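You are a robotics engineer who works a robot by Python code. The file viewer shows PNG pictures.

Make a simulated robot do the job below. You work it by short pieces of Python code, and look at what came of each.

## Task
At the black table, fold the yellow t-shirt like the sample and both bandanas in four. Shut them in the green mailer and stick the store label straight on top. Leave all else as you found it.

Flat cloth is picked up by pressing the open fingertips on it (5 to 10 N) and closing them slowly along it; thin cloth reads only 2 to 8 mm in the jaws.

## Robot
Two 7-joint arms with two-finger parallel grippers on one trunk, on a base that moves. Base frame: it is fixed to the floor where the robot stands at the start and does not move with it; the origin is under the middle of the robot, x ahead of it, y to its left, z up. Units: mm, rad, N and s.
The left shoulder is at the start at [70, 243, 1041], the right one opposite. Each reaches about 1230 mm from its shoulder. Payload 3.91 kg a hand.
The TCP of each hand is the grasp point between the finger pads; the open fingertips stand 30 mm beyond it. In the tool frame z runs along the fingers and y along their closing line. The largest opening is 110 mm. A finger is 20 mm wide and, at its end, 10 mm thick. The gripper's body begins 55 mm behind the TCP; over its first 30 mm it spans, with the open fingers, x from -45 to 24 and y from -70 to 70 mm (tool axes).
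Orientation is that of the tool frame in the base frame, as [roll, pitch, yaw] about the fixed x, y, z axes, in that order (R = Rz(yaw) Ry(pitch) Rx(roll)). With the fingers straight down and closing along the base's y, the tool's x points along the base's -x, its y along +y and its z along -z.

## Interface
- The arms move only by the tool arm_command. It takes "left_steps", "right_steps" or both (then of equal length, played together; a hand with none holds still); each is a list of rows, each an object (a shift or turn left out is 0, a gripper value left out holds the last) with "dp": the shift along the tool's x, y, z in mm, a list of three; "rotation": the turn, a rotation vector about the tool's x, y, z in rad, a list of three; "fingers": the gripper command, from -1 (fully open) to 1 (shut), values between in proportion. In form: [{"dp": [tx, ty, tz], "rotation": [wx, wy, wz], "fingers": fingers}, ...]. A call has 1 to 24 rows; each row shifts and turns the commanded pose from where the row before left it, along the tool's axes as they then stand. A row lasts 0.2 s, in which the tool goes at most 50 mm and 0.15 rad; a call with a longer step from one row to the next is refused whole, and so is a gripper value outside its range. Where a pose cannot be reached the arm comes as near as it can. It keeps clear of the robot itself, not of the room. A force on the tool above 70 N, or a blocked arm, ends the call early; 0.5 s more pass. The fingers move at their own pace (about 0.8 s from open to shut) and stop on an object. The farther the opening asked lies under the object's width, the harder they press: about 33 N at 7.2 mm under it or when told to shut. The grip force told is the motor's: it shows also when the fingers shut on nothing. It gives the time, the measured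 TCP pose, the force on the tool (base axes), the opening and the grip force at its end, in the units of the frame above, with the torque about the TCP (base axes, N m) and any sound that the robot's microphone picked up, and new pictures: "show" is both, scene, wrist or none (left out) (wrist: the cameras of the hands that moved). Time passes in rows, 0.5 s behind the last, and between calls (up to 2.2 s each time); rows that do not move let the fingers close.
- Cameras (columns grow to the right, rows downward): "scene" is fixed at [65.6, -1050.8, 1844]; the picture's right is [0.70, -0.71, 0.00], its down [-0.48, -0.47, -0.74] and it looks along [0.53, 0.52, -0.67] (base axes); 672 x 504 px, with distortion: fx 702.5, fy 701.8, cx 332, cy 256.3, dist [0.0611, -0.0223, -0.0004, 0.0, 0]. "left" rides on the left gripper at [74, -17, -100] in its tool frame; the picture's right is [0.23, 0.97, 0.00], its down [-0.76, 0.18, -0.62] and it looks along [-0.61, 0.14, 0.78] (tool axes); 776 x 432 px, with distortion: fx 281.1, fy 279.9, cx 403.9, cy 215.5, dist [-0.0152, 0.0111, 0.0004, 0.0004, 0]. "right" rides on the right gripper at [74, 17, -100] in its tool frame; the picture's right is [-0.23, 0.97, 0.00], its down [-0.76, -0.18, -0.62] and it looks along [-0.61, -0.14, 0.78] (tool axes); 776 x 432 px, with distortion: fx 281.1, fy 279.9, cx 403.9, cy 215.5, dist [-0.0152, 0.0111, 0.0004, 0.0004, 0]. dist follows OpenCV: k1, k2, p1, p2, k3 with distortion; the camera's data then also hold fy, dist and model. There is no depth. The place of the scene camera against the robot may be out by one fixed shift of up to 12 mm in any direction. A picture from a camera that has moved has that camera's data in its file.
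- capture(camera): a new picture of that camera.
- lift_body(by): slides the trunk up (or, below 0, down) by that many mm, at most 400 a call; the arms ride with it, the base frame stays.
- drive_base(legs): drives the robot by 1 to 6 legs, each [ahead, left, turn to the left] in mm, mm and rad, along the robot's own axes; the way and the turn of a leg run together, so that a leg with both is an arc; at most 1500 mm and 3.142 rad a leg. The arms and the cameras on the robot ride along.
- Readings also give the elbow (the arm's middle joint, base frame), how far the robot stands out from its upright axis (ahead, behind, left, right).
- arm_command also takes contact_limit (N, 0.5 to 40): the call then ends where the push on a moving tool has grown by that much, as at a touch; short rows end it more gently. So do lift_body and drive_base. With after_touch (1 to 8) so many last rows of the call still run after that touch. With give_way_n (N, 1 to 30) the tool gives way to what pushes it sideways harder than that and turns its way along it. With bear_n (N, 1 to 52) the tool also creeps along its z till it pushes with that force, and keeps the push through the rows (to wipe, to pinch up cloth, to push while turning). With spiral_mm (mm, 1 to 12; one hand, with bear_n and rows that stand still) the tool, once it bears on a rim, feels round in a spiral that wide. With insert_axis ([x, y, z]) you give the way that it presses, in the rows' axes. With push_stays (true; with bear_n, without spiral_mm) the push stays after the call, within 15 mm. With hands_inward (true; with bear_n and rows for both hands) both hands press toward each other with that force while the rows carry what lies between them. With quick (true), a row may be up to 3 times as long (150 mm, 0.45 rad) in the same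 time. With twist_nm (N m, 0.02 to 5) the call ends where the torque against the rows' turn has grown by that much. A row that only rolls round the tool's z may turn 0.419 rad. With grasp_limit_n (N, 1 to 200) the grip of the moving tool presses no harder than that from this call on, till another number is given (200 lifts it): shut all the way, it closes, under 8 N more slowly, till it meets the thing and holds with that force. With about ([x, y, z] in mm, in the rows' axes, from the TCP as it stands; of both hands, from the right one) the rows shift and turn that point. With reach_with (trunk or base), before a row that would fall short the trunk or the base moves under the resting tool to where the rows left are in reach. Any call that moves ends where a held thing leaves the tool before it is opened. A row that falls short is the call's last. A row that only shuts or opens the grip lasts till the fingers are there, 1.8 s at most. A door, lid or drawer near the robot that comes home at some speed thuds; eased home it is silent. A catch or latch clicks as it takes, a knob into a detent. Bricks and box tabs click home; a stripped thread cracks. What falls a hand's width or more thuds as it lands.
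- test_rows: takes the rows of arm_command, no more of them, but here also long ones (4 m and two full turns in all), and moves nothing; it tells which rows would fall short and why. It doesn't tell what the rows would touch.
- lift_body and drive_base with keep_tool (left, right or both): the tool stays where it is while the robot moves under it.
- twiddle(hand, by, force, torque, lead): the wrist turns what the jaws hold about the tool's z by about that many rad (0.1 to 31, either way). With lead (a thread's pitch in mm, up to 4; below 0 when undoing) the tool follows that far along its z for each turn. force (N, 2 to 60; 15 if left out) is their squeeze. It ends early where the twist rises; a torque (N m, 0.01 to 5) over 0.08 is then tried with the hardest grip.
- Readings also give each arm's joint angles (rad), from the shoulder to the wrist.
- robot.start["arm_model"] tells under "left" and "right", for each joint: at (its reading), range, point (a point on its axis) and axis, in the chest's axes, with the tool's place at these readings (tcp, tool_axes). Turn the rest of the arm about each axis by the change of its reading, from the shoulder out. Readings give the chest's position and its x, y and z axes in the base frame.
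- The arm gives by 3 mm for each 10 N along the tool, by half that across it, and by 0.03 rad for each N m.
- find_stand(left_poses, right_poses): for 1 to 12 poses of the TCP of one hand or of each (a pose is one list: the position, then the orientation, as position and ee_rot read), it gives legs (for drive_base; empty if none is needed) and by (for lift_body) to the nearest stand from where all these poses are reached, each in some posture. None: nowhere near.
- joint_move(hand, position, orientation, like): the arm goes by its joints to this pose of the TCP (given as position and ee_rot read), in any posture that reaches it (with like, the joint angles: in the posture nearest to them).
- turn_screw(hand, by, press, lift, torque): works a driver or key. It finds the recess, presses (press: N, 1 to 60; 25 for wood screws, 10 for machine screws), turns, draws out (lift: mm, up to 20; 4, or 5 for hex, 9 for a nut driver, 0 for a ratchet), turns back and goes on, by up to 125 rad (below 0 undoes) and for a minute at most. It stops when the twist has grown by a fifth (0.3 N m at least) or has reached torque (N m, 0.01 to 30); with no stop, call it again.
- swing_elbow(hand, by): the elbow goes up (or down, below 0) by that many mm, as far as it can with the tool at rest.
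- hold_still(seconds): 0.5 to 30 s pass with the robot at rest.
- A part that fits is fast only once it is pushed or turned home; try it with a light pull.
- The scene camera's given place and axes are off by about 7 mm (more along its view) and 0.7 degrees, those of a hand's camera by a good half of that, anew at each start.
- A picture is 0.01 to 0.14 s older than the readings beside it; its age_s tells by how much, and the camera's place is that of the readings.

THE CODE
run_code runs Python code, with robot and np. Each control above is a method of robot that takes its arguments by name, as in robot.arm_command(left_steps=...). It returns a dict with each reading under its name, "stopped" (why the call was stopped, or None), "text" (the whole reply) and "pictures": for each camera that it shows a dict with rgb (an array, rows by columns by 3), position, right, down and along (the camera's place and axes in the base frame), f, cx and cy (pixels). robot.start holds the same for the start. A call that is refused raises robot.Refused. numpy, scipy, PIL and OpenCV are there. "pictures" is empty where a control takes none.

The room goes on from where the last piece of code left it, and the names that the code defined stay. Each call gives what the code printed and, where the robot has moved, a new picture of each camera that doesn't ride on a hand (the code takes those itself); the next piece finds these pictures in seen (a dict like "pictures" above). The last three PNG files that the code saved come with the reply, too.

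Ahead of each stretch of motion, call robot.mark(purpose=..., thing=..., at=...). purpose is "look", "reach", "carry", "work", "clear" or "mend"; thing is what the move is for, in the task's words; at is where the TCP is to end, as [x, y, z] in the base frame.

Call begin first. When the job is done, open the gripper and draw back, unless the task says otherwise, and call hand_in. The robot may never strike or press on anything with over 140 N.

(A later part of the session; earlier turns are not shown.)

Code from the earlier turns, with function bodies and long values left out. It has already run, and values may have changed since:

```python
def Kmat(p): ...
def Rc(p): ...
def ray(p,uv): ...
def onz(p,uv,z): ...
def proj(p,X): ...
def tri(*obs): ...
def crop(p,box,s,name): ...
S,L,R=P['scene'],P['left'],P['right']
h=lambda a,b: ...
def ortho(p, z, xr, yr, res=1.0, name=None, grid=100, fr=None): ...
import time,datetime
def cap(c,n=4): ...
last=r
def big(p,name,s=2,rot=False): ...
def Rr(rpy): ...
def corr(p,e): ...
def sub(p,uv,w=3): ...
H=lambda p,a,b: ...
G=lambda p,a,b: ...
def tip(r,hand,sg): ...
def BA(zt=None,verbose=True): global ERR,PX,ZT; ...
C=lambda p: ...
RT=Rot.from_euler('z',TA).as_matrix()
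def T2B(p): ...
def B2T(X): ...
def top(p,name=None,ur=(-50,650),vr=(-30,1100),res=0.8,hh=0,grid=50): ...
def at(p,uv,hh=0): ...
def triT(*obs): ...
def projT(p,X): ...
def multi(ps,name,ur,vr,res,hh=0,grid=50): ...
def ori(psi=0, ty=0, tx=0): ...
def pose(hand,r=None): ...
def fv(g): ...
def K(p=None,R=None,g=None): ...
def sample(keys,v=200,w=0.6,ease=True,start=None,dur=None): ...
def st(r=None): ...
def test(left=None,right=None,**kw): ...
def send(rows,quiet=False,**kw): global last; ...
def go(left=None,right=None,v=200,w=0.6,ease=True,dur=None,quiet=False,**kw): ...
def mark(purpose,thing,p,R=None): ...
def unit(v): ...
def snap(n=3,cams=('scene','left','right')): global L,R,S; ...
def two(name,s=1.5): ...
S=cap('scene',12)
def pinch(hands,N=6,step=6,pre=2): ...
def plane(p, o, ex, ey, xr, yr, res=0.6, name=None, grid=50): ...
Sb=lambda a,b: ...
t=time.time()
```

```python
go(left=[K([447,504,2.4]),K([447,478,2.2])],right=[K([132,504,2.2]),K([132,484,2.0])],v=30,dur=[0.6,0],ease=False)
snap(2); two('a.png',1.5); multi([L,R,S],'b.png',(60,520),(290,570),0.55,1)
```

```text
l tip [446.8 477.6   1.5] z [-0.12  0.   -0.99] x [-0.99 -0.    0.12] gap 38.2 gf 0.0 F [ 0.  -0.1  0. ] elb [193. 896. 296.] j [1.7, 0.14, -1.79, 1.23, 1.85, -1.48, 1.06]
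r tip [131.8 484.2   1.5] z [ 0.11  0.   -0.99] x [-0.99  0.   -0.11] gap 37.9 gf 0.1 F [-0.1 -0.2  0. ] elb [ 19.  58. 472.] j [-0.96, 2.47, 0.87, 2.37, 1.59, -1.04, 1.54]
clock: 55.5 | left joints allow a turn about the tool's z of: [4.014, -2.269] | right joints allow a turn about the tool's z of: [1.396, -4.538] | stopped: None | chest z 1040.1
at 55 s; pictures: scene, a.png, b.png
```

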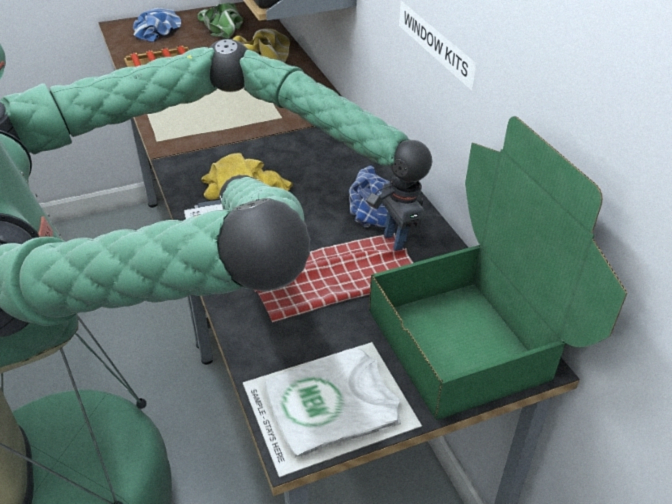

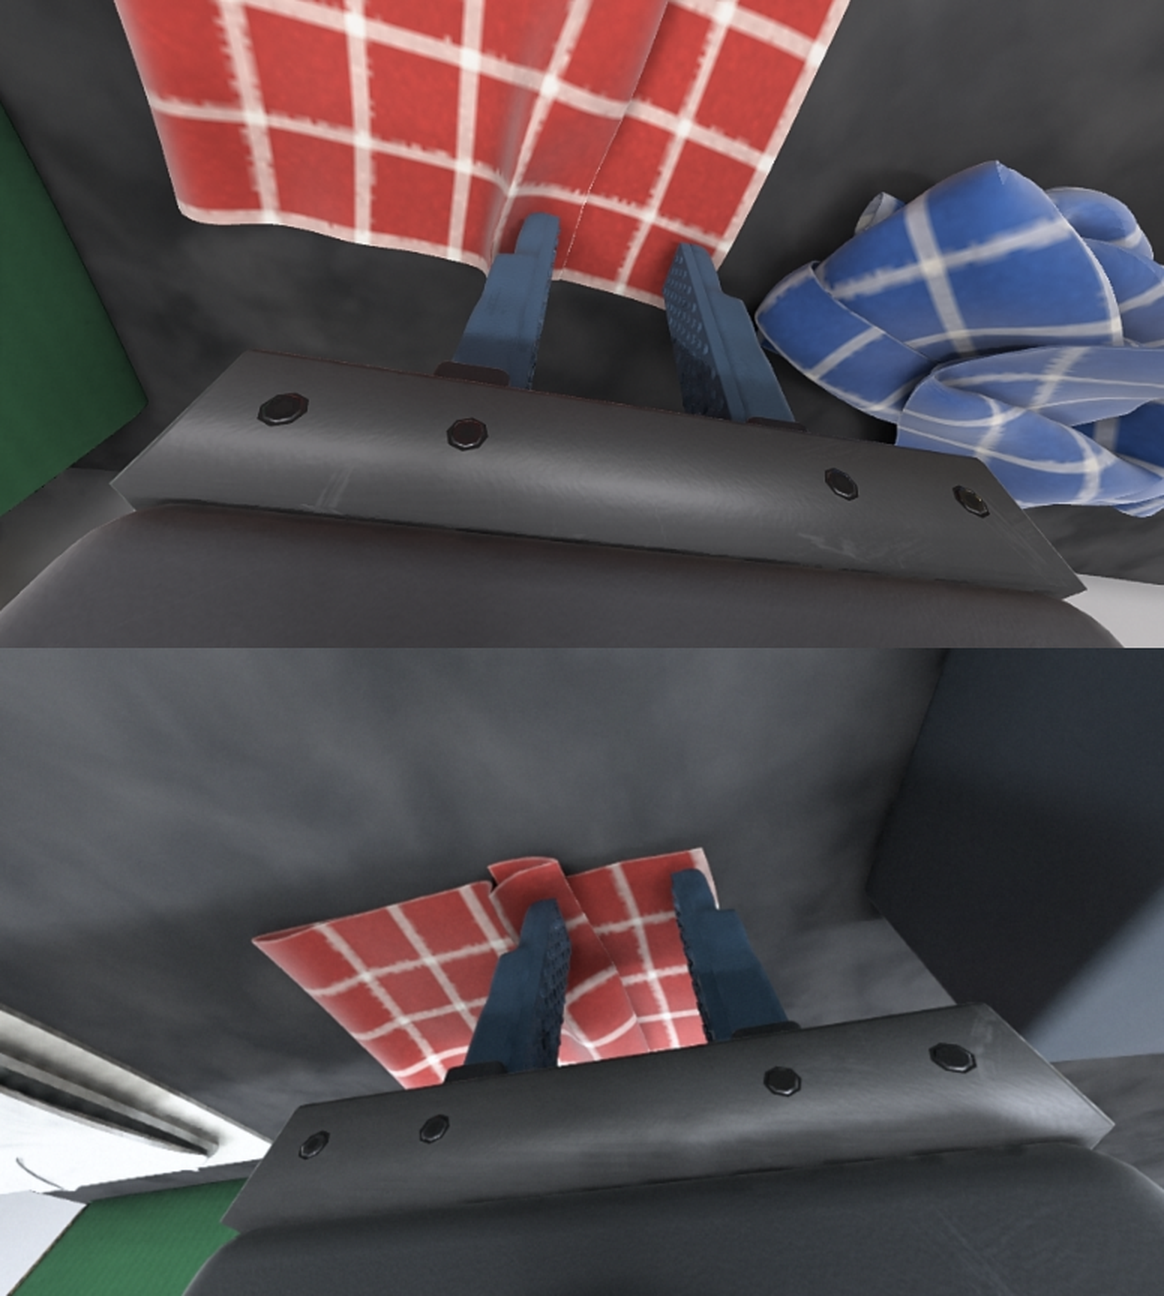

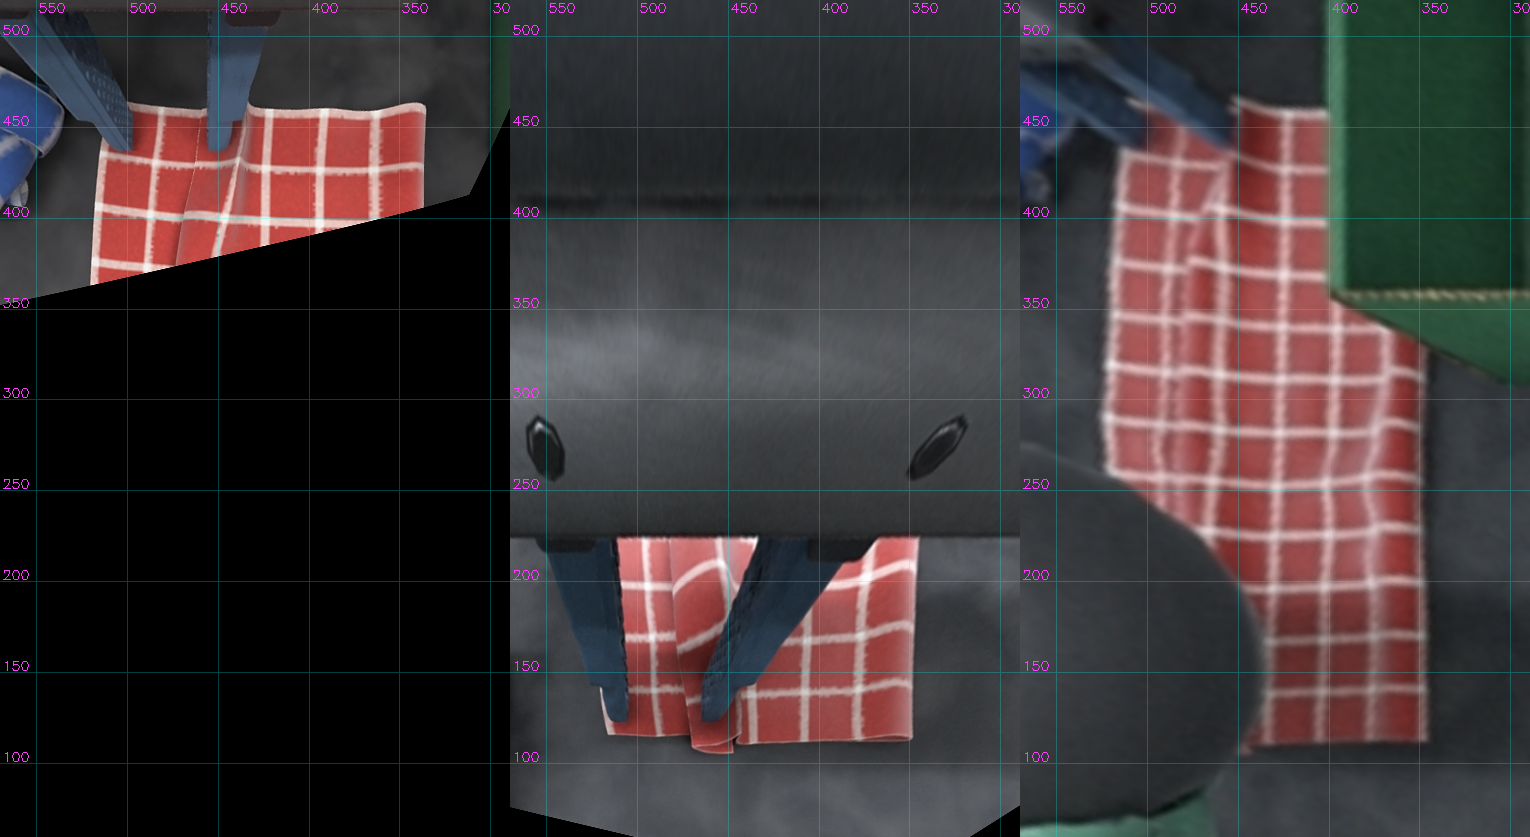

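```python
go(left=[K([447,479,9]),K([448,491,9],None,35),K([448,491,4])],right=[K([131,485,10]),K([129,497,10],None,33),K([129,497,4])],v=50)
snap(2); two('a.png',1.5); multi([L,R],'b.png',(60,520),(400,570),0.45,0)
```

```text
l tip [448.  490.8   3.7] z [-0.11  0.   -0.99] x [-0.99 -0.    0.11] gap 35.4 gf 0.1 F [0.2 0.2 0.3] elb [191. 908. 301.] j [1.71, 0.17, -1.8, 1.25, 1.86, -1.47, 1.05]
r tip [128.9 497.1   4.3] z [ 0.11  0.   -0.99] x [-0.99  0.   -0.11] gap 33.0 gf 0.0 F [ 0.   0.  -0.1] elb [ 27.  67. 474.] j [-0.96, 2.5, 0.89, 2.37, 1.6, -1.04, 1.57]
clock: 57.0 | left joints allow a turn about the tool's z of: [4.014, -2.269] | right joints allow a turn about the tool's z of: [1.396, -4.538] | stopped: None | chest z 1040.0
at 57 s; pictures: scene, a.png, b.png
```

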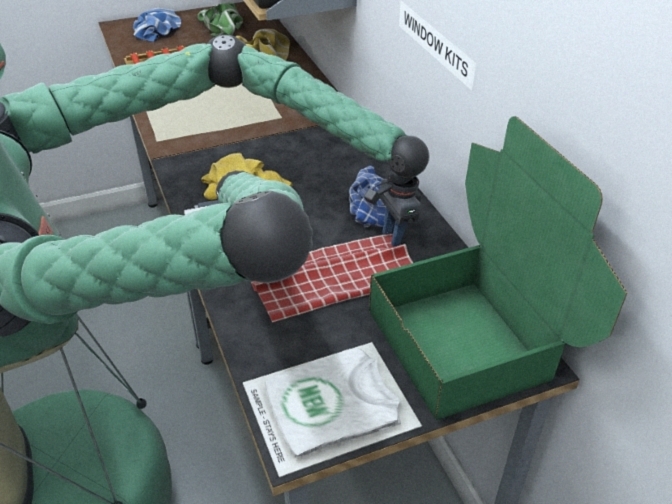

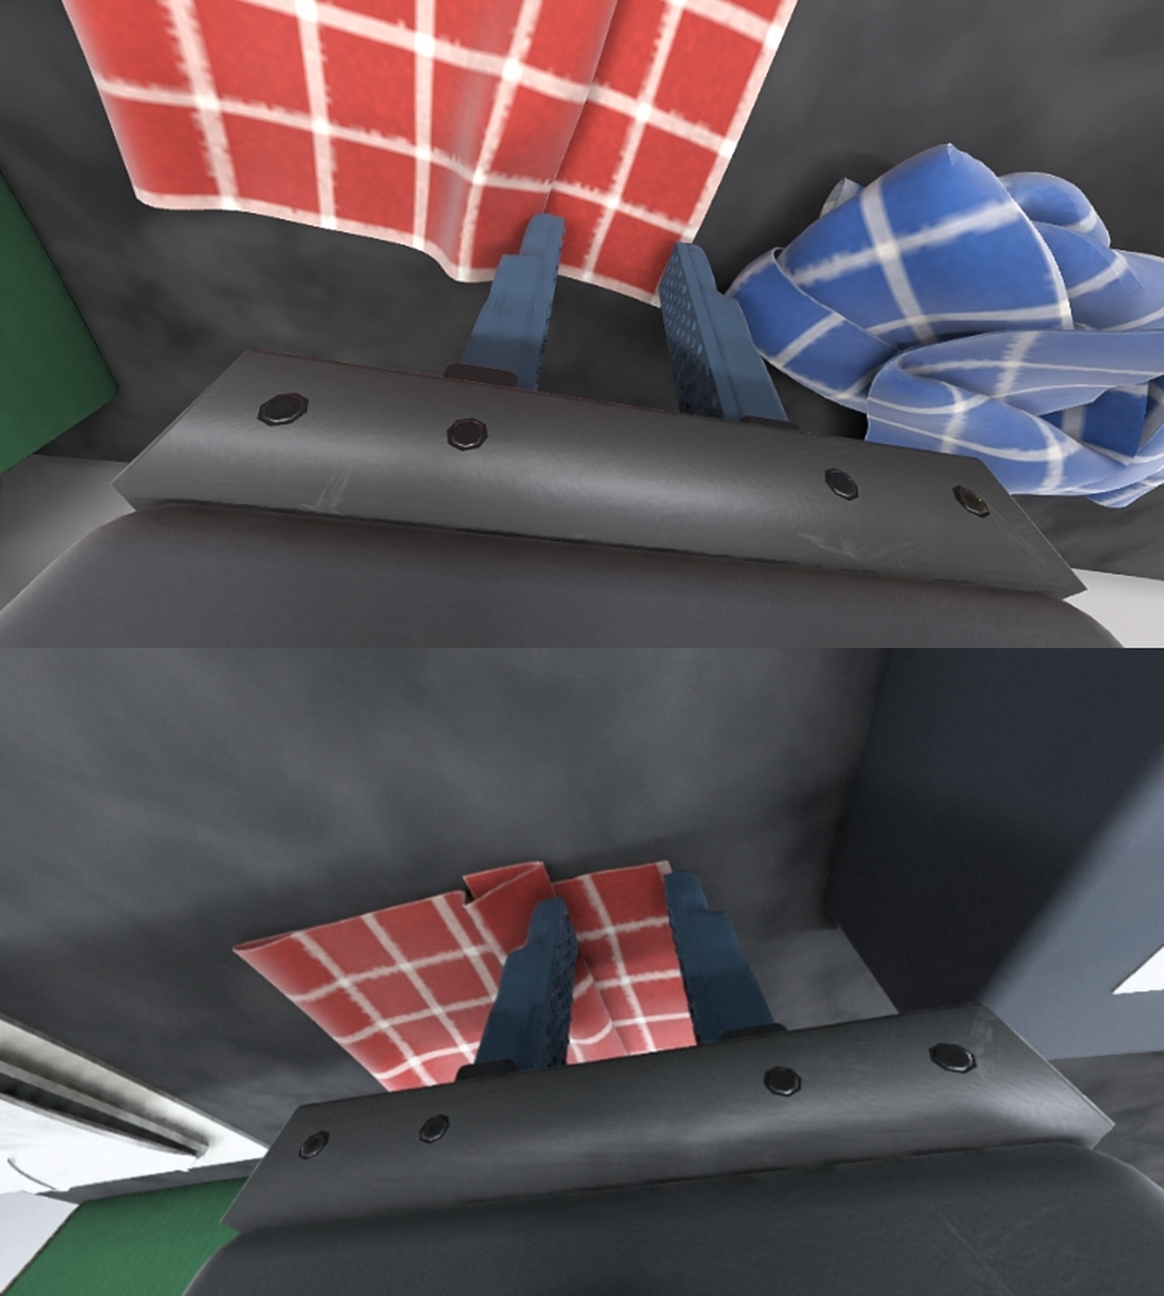

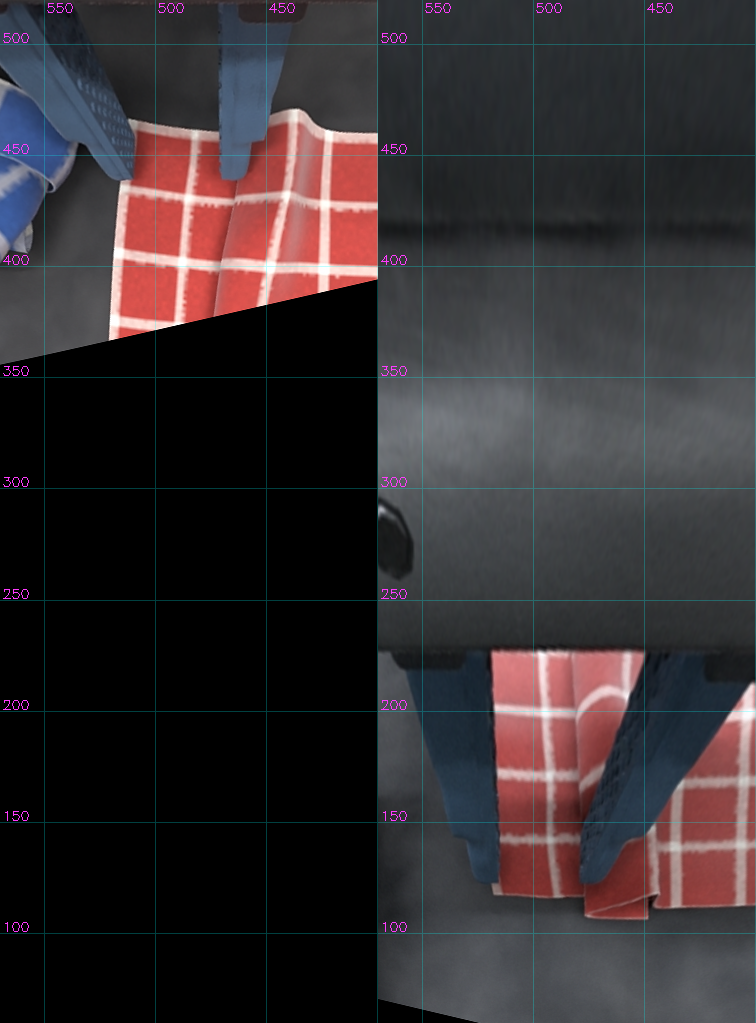

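```python
go(left=[K([448,490,2])],right=[K([129,498,2])],v=50,quiet=True)
pinch(['left','right'],pre=1,step=6)
snap(2); two('a.png',1.5)
```

```text
l tip [446.9 489.9  -1.9] z [-0.11  0.   -0.99] x [-0.99 -0.    0.11] gap 1.3 gf 1.8 F [ 0.3 -0.8  5.7] elb [191. 907. 297.] j [1.7, 0.17, -1.8, 1.25, 1.85, -1.46, 1.06]
r tip [130.  497.8  -1.9] z [ 0.1  -0.   -0.99] x [-0.99 -0.   -0.1 ] gap 0.0 gf 25.4 F [-0.5  0.6  5.7] elb [ 31.  72. 473.] j [-0.97, 2.51, 0.88, 2.36, 1.6, -1.03, 1.57]
clock: 64.1 | left joints allow a turn about the tool's z of: [4.014, -2.269] | right joints allow a turn about the tool's z of: [1.396, -4.538] | stopped: None | chest z 1040.1
at 64 s; pictures: scene, a.png
```

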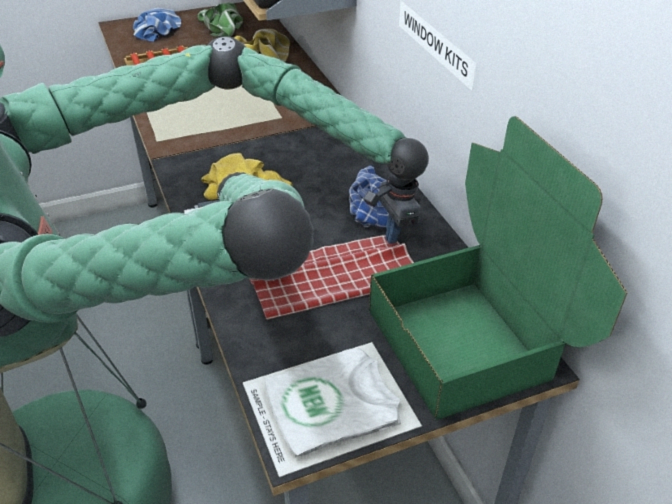

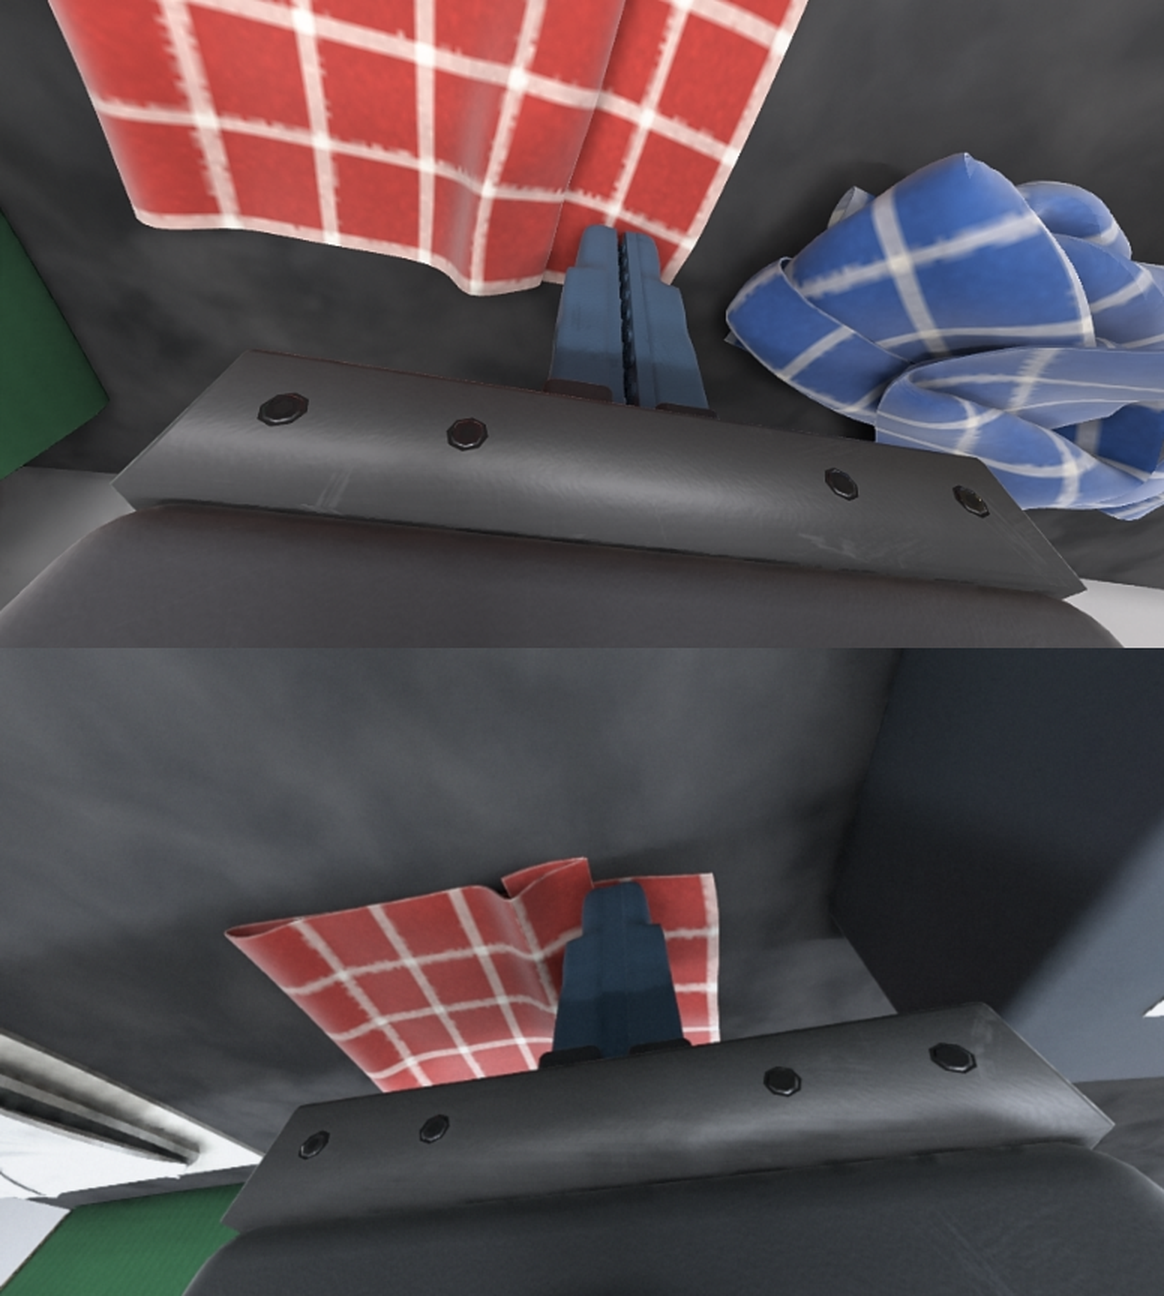

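```python
L5,R5=L,R
mark('mend','red bandana',[126,455,22])
go(left=[K([447,490,12]),K([446,470,22],None,15),K([446,442,22],None,36)],right=[K([130,498,14]),K([128,480,24],None,15),K([126,458,24],None,36)],v=70)
snap(2); two('a.png',1.5); multi([L,R,S],'b.png',(60,520),(320,570),0.5,3)
```

```text
l tip [446.5 442.3  19.2] z [-0.12  0.01 -0.99] x [-0.99 -0.    0.12] gap 35.5 gf 0.0 F [ 0.2 -0.1  0. ] elb [192. 863. 303.] j [1.71, 0.09, -1.78, 1.17, 1.87, -1.5, 1.06]
r tip [126.2 458.3  21.4] z [ 0.11  0.01 -0.99] x [-0.99  0.01 -0.11] gap 36.0 gf 0.1 F [-0.2  0.1 -0.6] elb [-11.  27. 475.] j [-0.91, 2.4, 0.86, 2.39, 1.62, -1.07, 1.49]
clock: 65.8 | left joints allow a turn about the tool's z of: [4.014, -2.269] | right joints allow a turn about the tool's z of: [1.571, -4.363] | stopped: None | chest z 1040.5
at 66 s; pictures: scene, a.png, b.png
```

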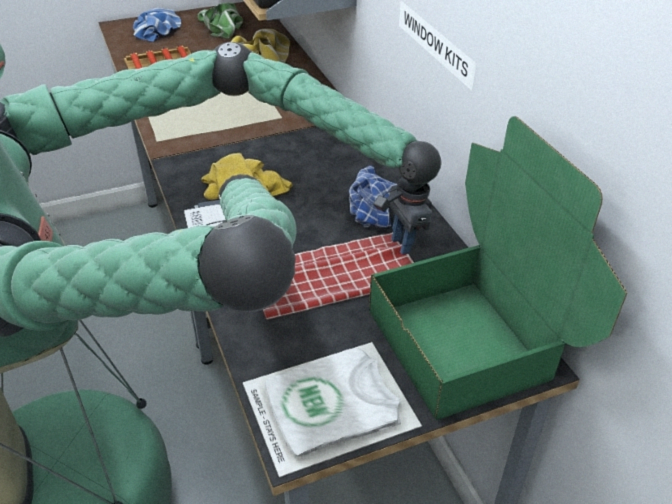

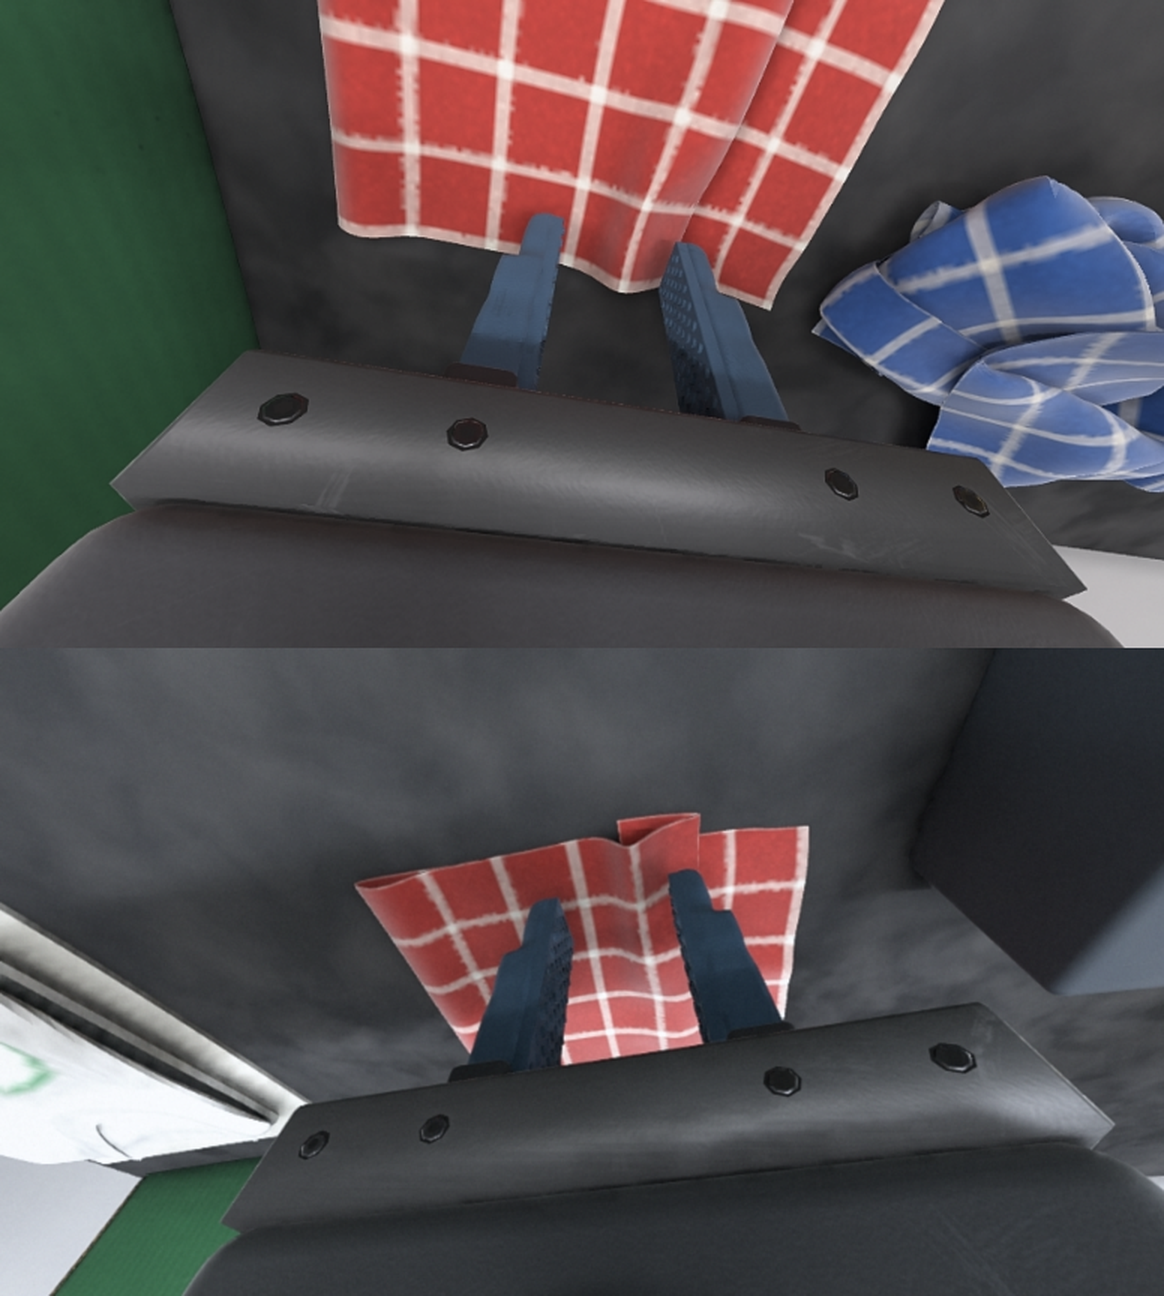

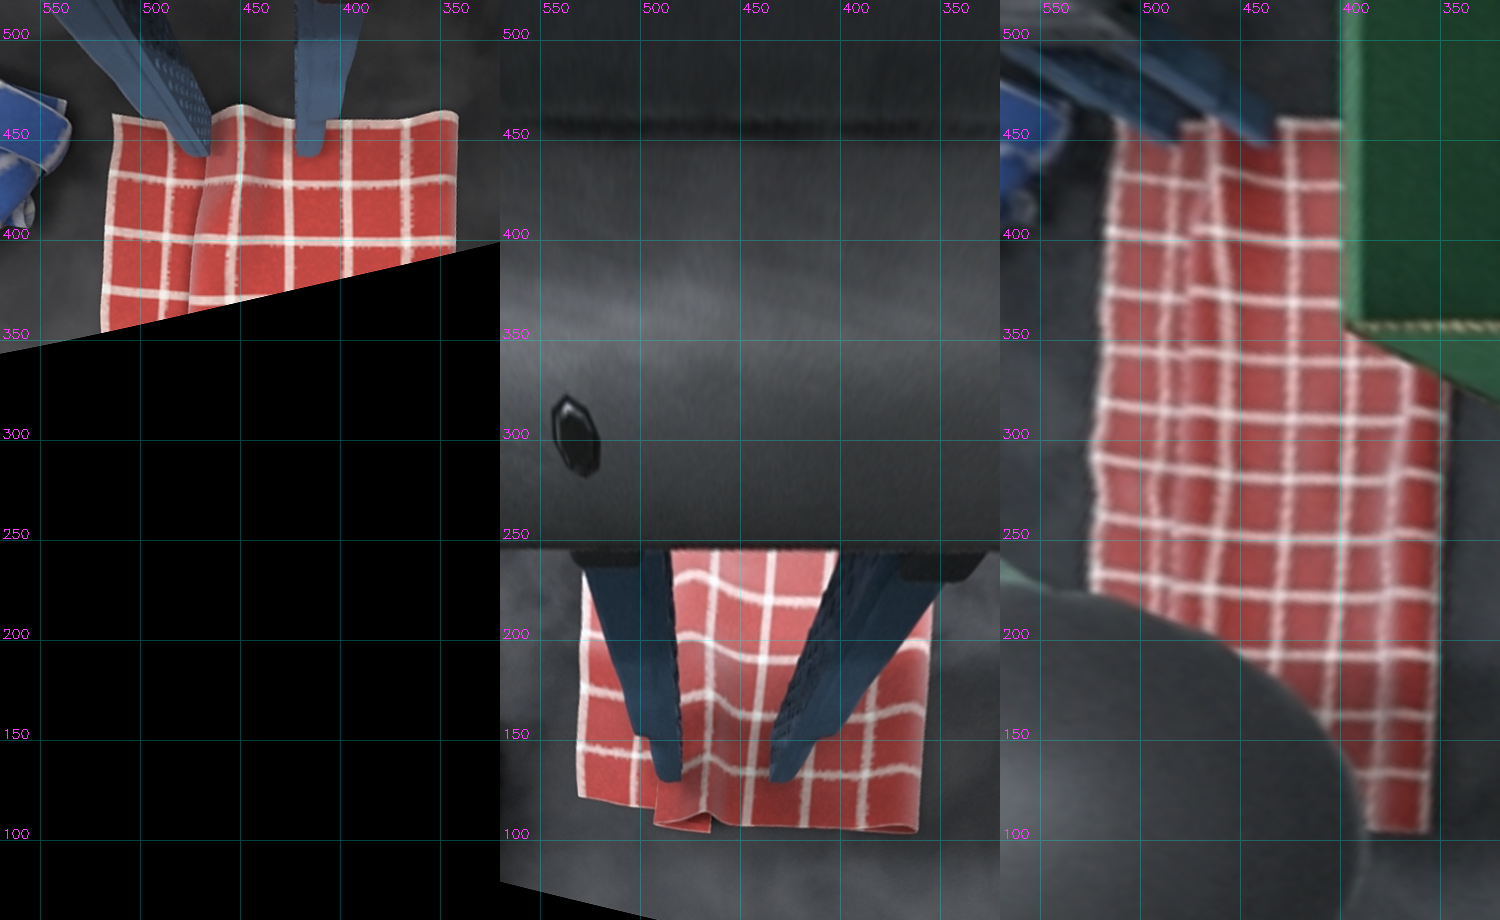

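```python
go(left=[K([446,445,4])],right=[K([122,463,4])],v=60,quiet=True)
pinch(['left','right'],N=4,pre=1,step=6)
snap(2); two('a.png',1.5)
```

```text
l tip [444.8 445.1  -0.6] z [-0.11 -0.   -0.99] x [-0.99 -0.    0.11] gap 2.2 gf 4.9 F [-1.4 -0.1  4.2] elb [195. 867. 290.] j [1.68, 0.09, -1.78, 1.18, 1.84, -1.48, 1.07]
r tip [122.3 462.7  -0.2] z [ 0.1   0.01 -0.99] x [-0.99  0.01 -0.1 ] gap 1.9 gf 33.4 F [-0.2  0.   4.3] elb [  3.  36. 469.] j [-0.94, 2.43, 0.84, 2.39, 1.58, -1.04, 1.52]
clock: 73.2 | left joints allow a turn about the tool's z of: [4.014, -2.269] | right joints allow a turn about the tool's z of: [1.396, -4.363] | stopped: None | chest z 1040.5
at 73 s; pictures: scene, a.png
```

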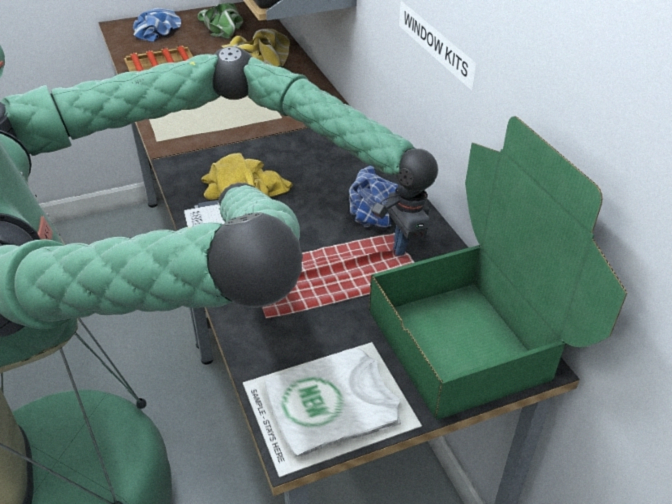

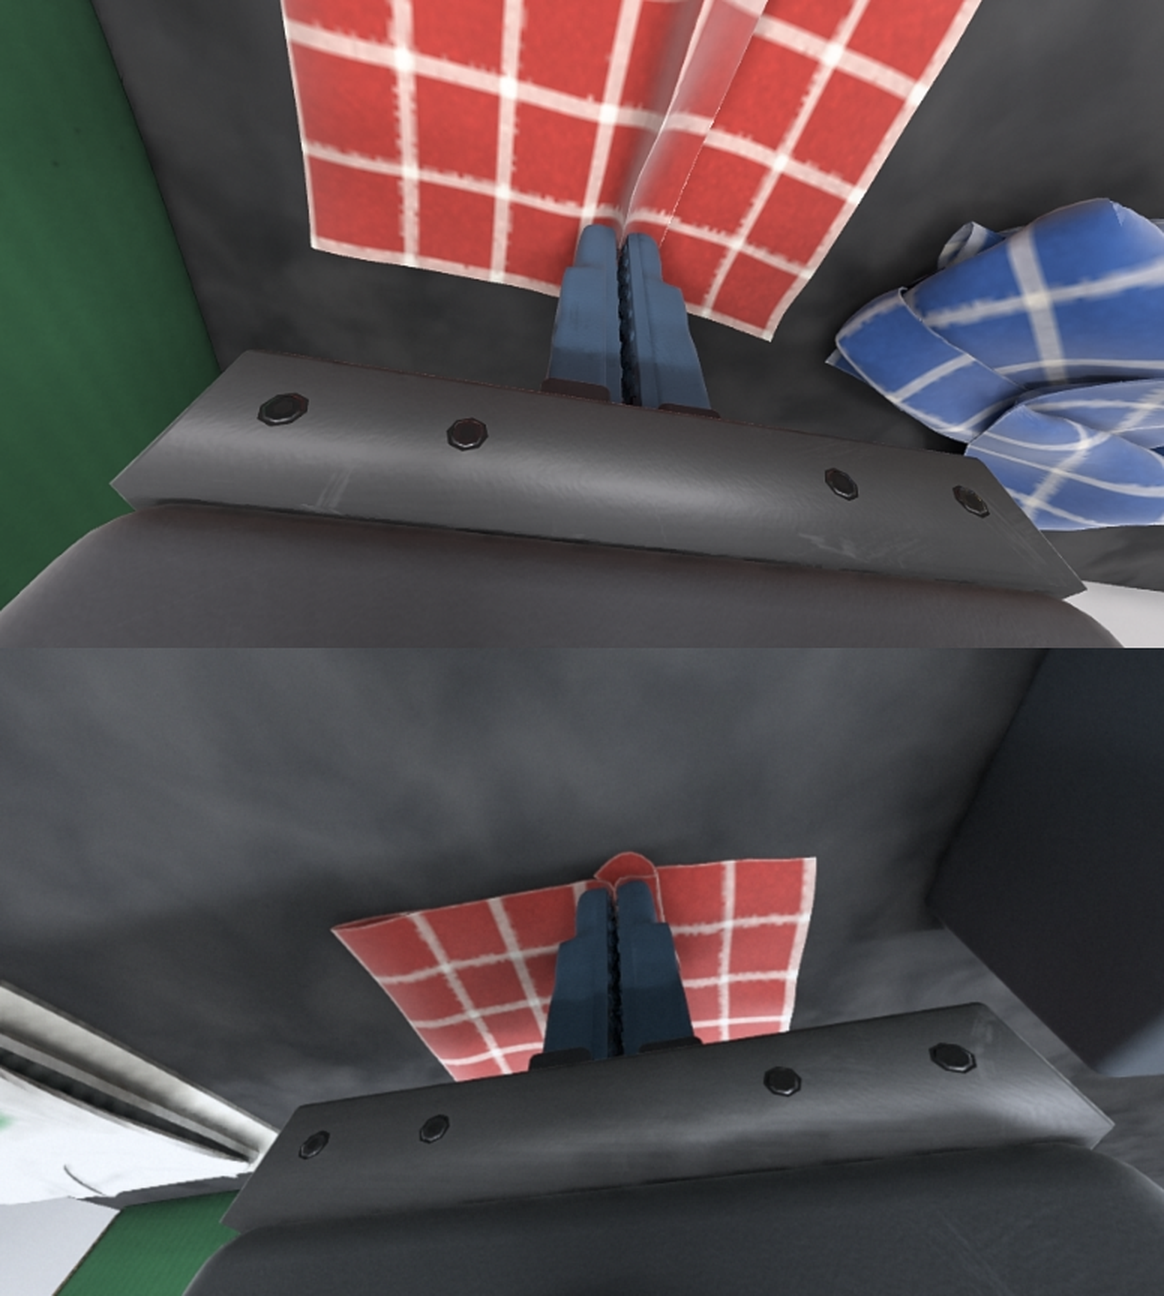

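```python
_sample=sample
def cmdpose(hd):
    p,R=pose(hd); F=RT.T@np.array(last[hd+'_force']); fz=-F@R[:,2]
    if fz>1.5: p=p+R[:,2]*0.47*fz
    return p,R
def sample(keys,v=200,w=0.6,ease=True,start=None,dur=None):
    return _sample(keys,v,w,ease,start or {hd:cmdpose(hd) for hd in keys},dur)
go(left=[K([446,442,25]),K([446,426,56])],right=[K([121,458,25]),K([121,442,56])],v=80)
snap(2); two('a.png',1.5); multi([L,R,S],'b.png',(60,520),(320,570),0.5,1)
```

```text
l tip [446.9 425.6  55.7] z [-0.11  0.   -0.99] x [-0.99 -0.    0.11] gap 2.2 gf 4.6 F [-0.2  0.2 -0.4] elb [191. 849. 314.] j [1.73, 0.06, -1.74, 1.14, 1.87, -1.54, 1.07]
r tip [120.1 441.8  57.1] z [ 0.1   0.   -0.99] x [-0.99  0.01 -0.1 ] gap 1.9 gf 33.3 F [ 0.2 -0.4 -0.4] elb [-43.   7. 488.] j [-0.83, 2.35, 0.87, 2.4, 1.71, -1.11, 1.42]
clock: 75.3 | left joints allow a turn about the tool's z of: [4.014, -2.269] | right joints allow a turn about the tool's z of: [1.571, -4.363] | stopped: None | chest z 1039.8
at 76 s; pictures: scene, a.png, b.png
```

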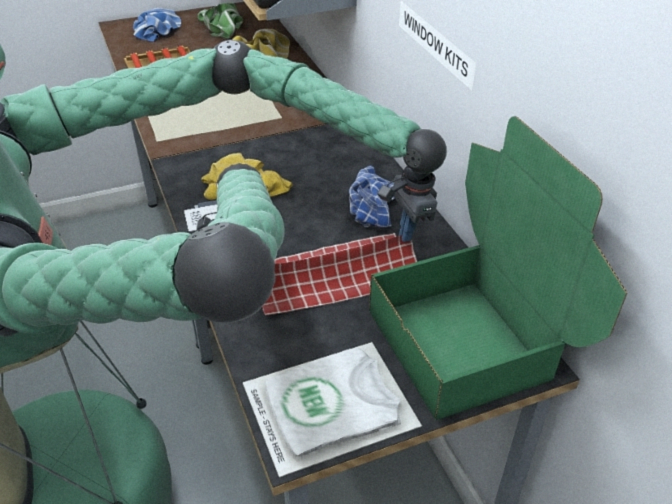

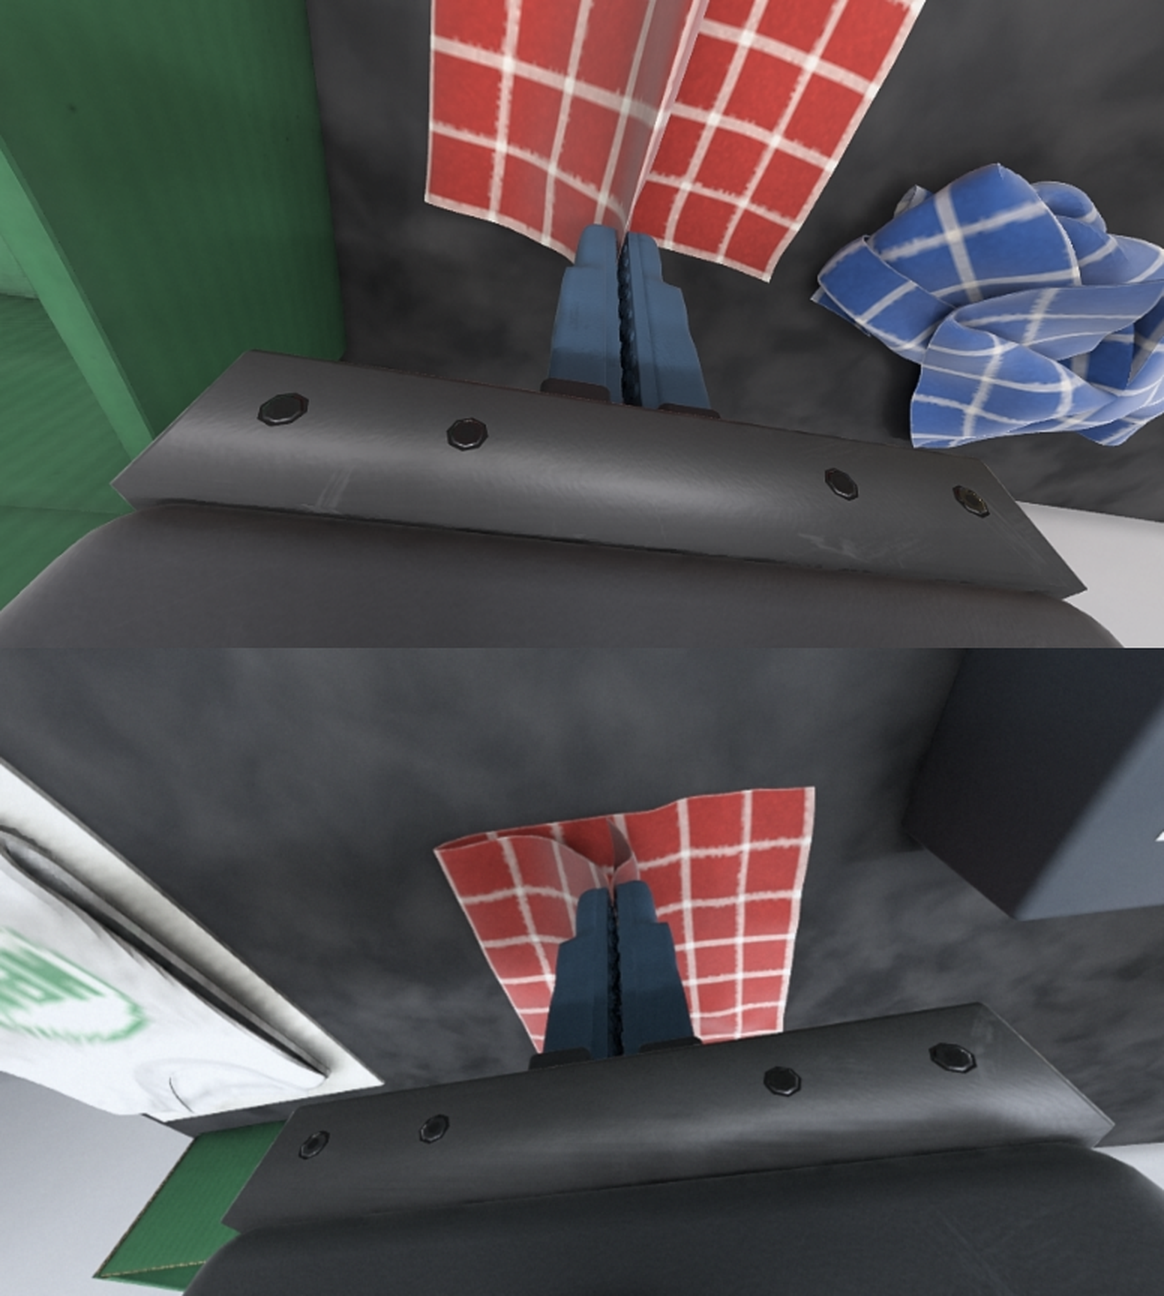

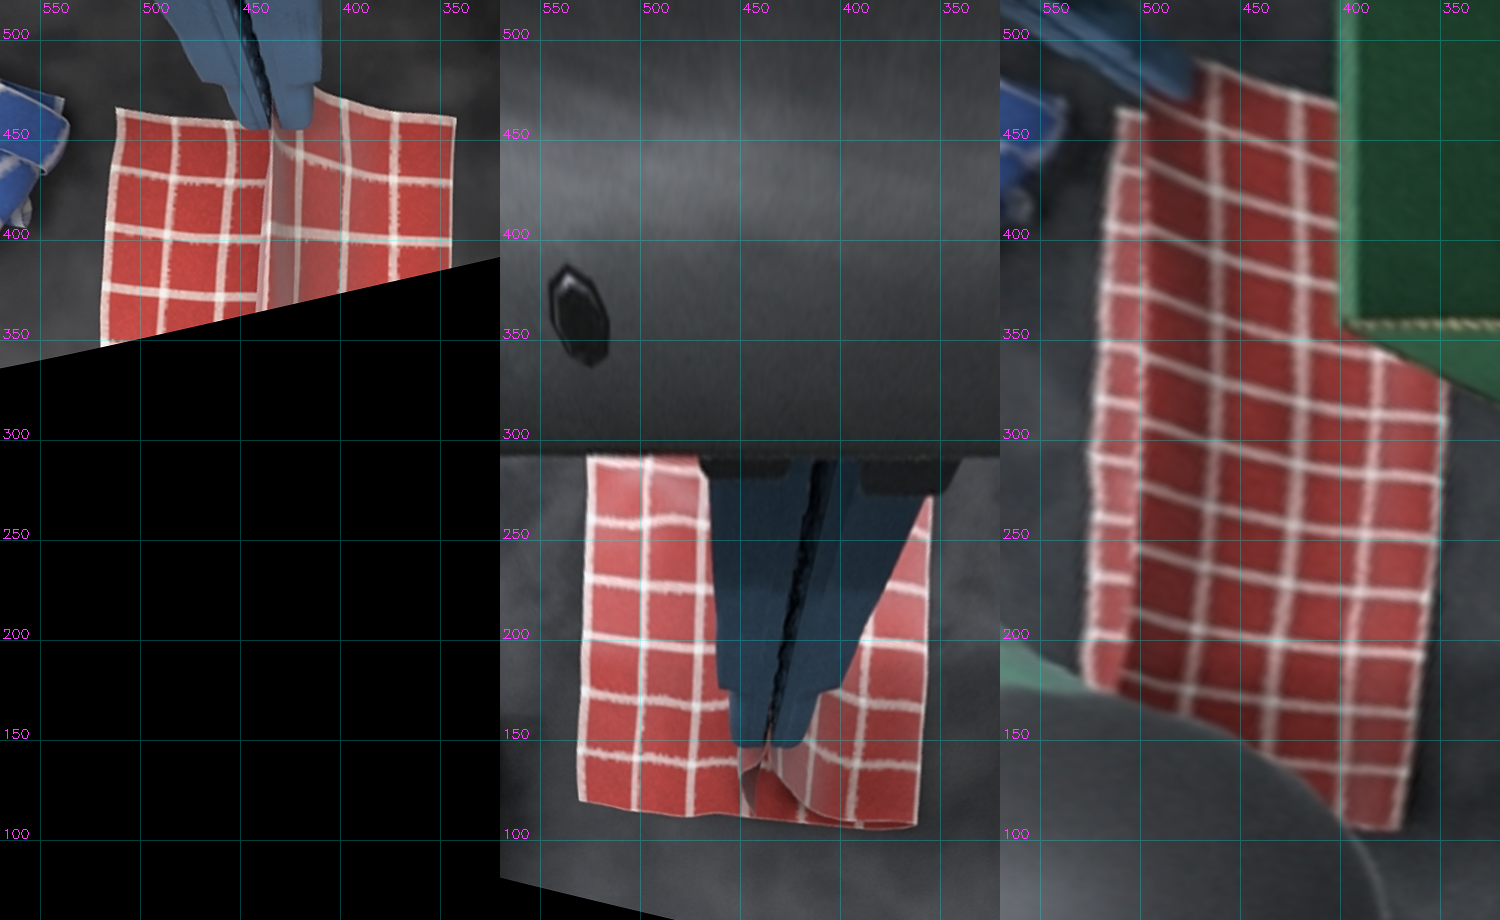

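```python
go(left=[K([446,426,44]),K([446,402,24]),K([446,384,6])],right=[K([122,442,44]),K([122,418,24]),K([122,400,6])],v=60)
snap(2); two('a.png',1.5); multi([L,R,S],'b.png',(60,520),(320,570),0.5,1)
```

```text
l tip [445.7 383.8   6.1] z [-0.11  0.   -0.99] x [-0.99 -0.    0.11] gap 2.2 gf 5.3 F [ 0.4 -0.  -0.4] elb [192. 807. 287.] j [1.68, -0.02, -1.76, 1.06, 1.85, -1.5, 1.06]
r tip [122.3 400.6   6.3] z [ 0.1   0.   -0.99] x [-0.99  0.01 -0.1 ] gap 1.9 gf 33.2 F [ 0.  -0.3  0.6] elb [-52. -21. 455.] j [-0.88, 2.28, 0.77, 2.41, 1.58, -1.07, 1.39]
clock: 77.4 | left joints allow a turn about the tool's z of: [4.014, -2.269] | right joints allow a turn about the tool's z of: [1.571, -4.363] | stopped: None | chest z 1041.3
at 78 s; pictures: scene, a.png, b.png
```

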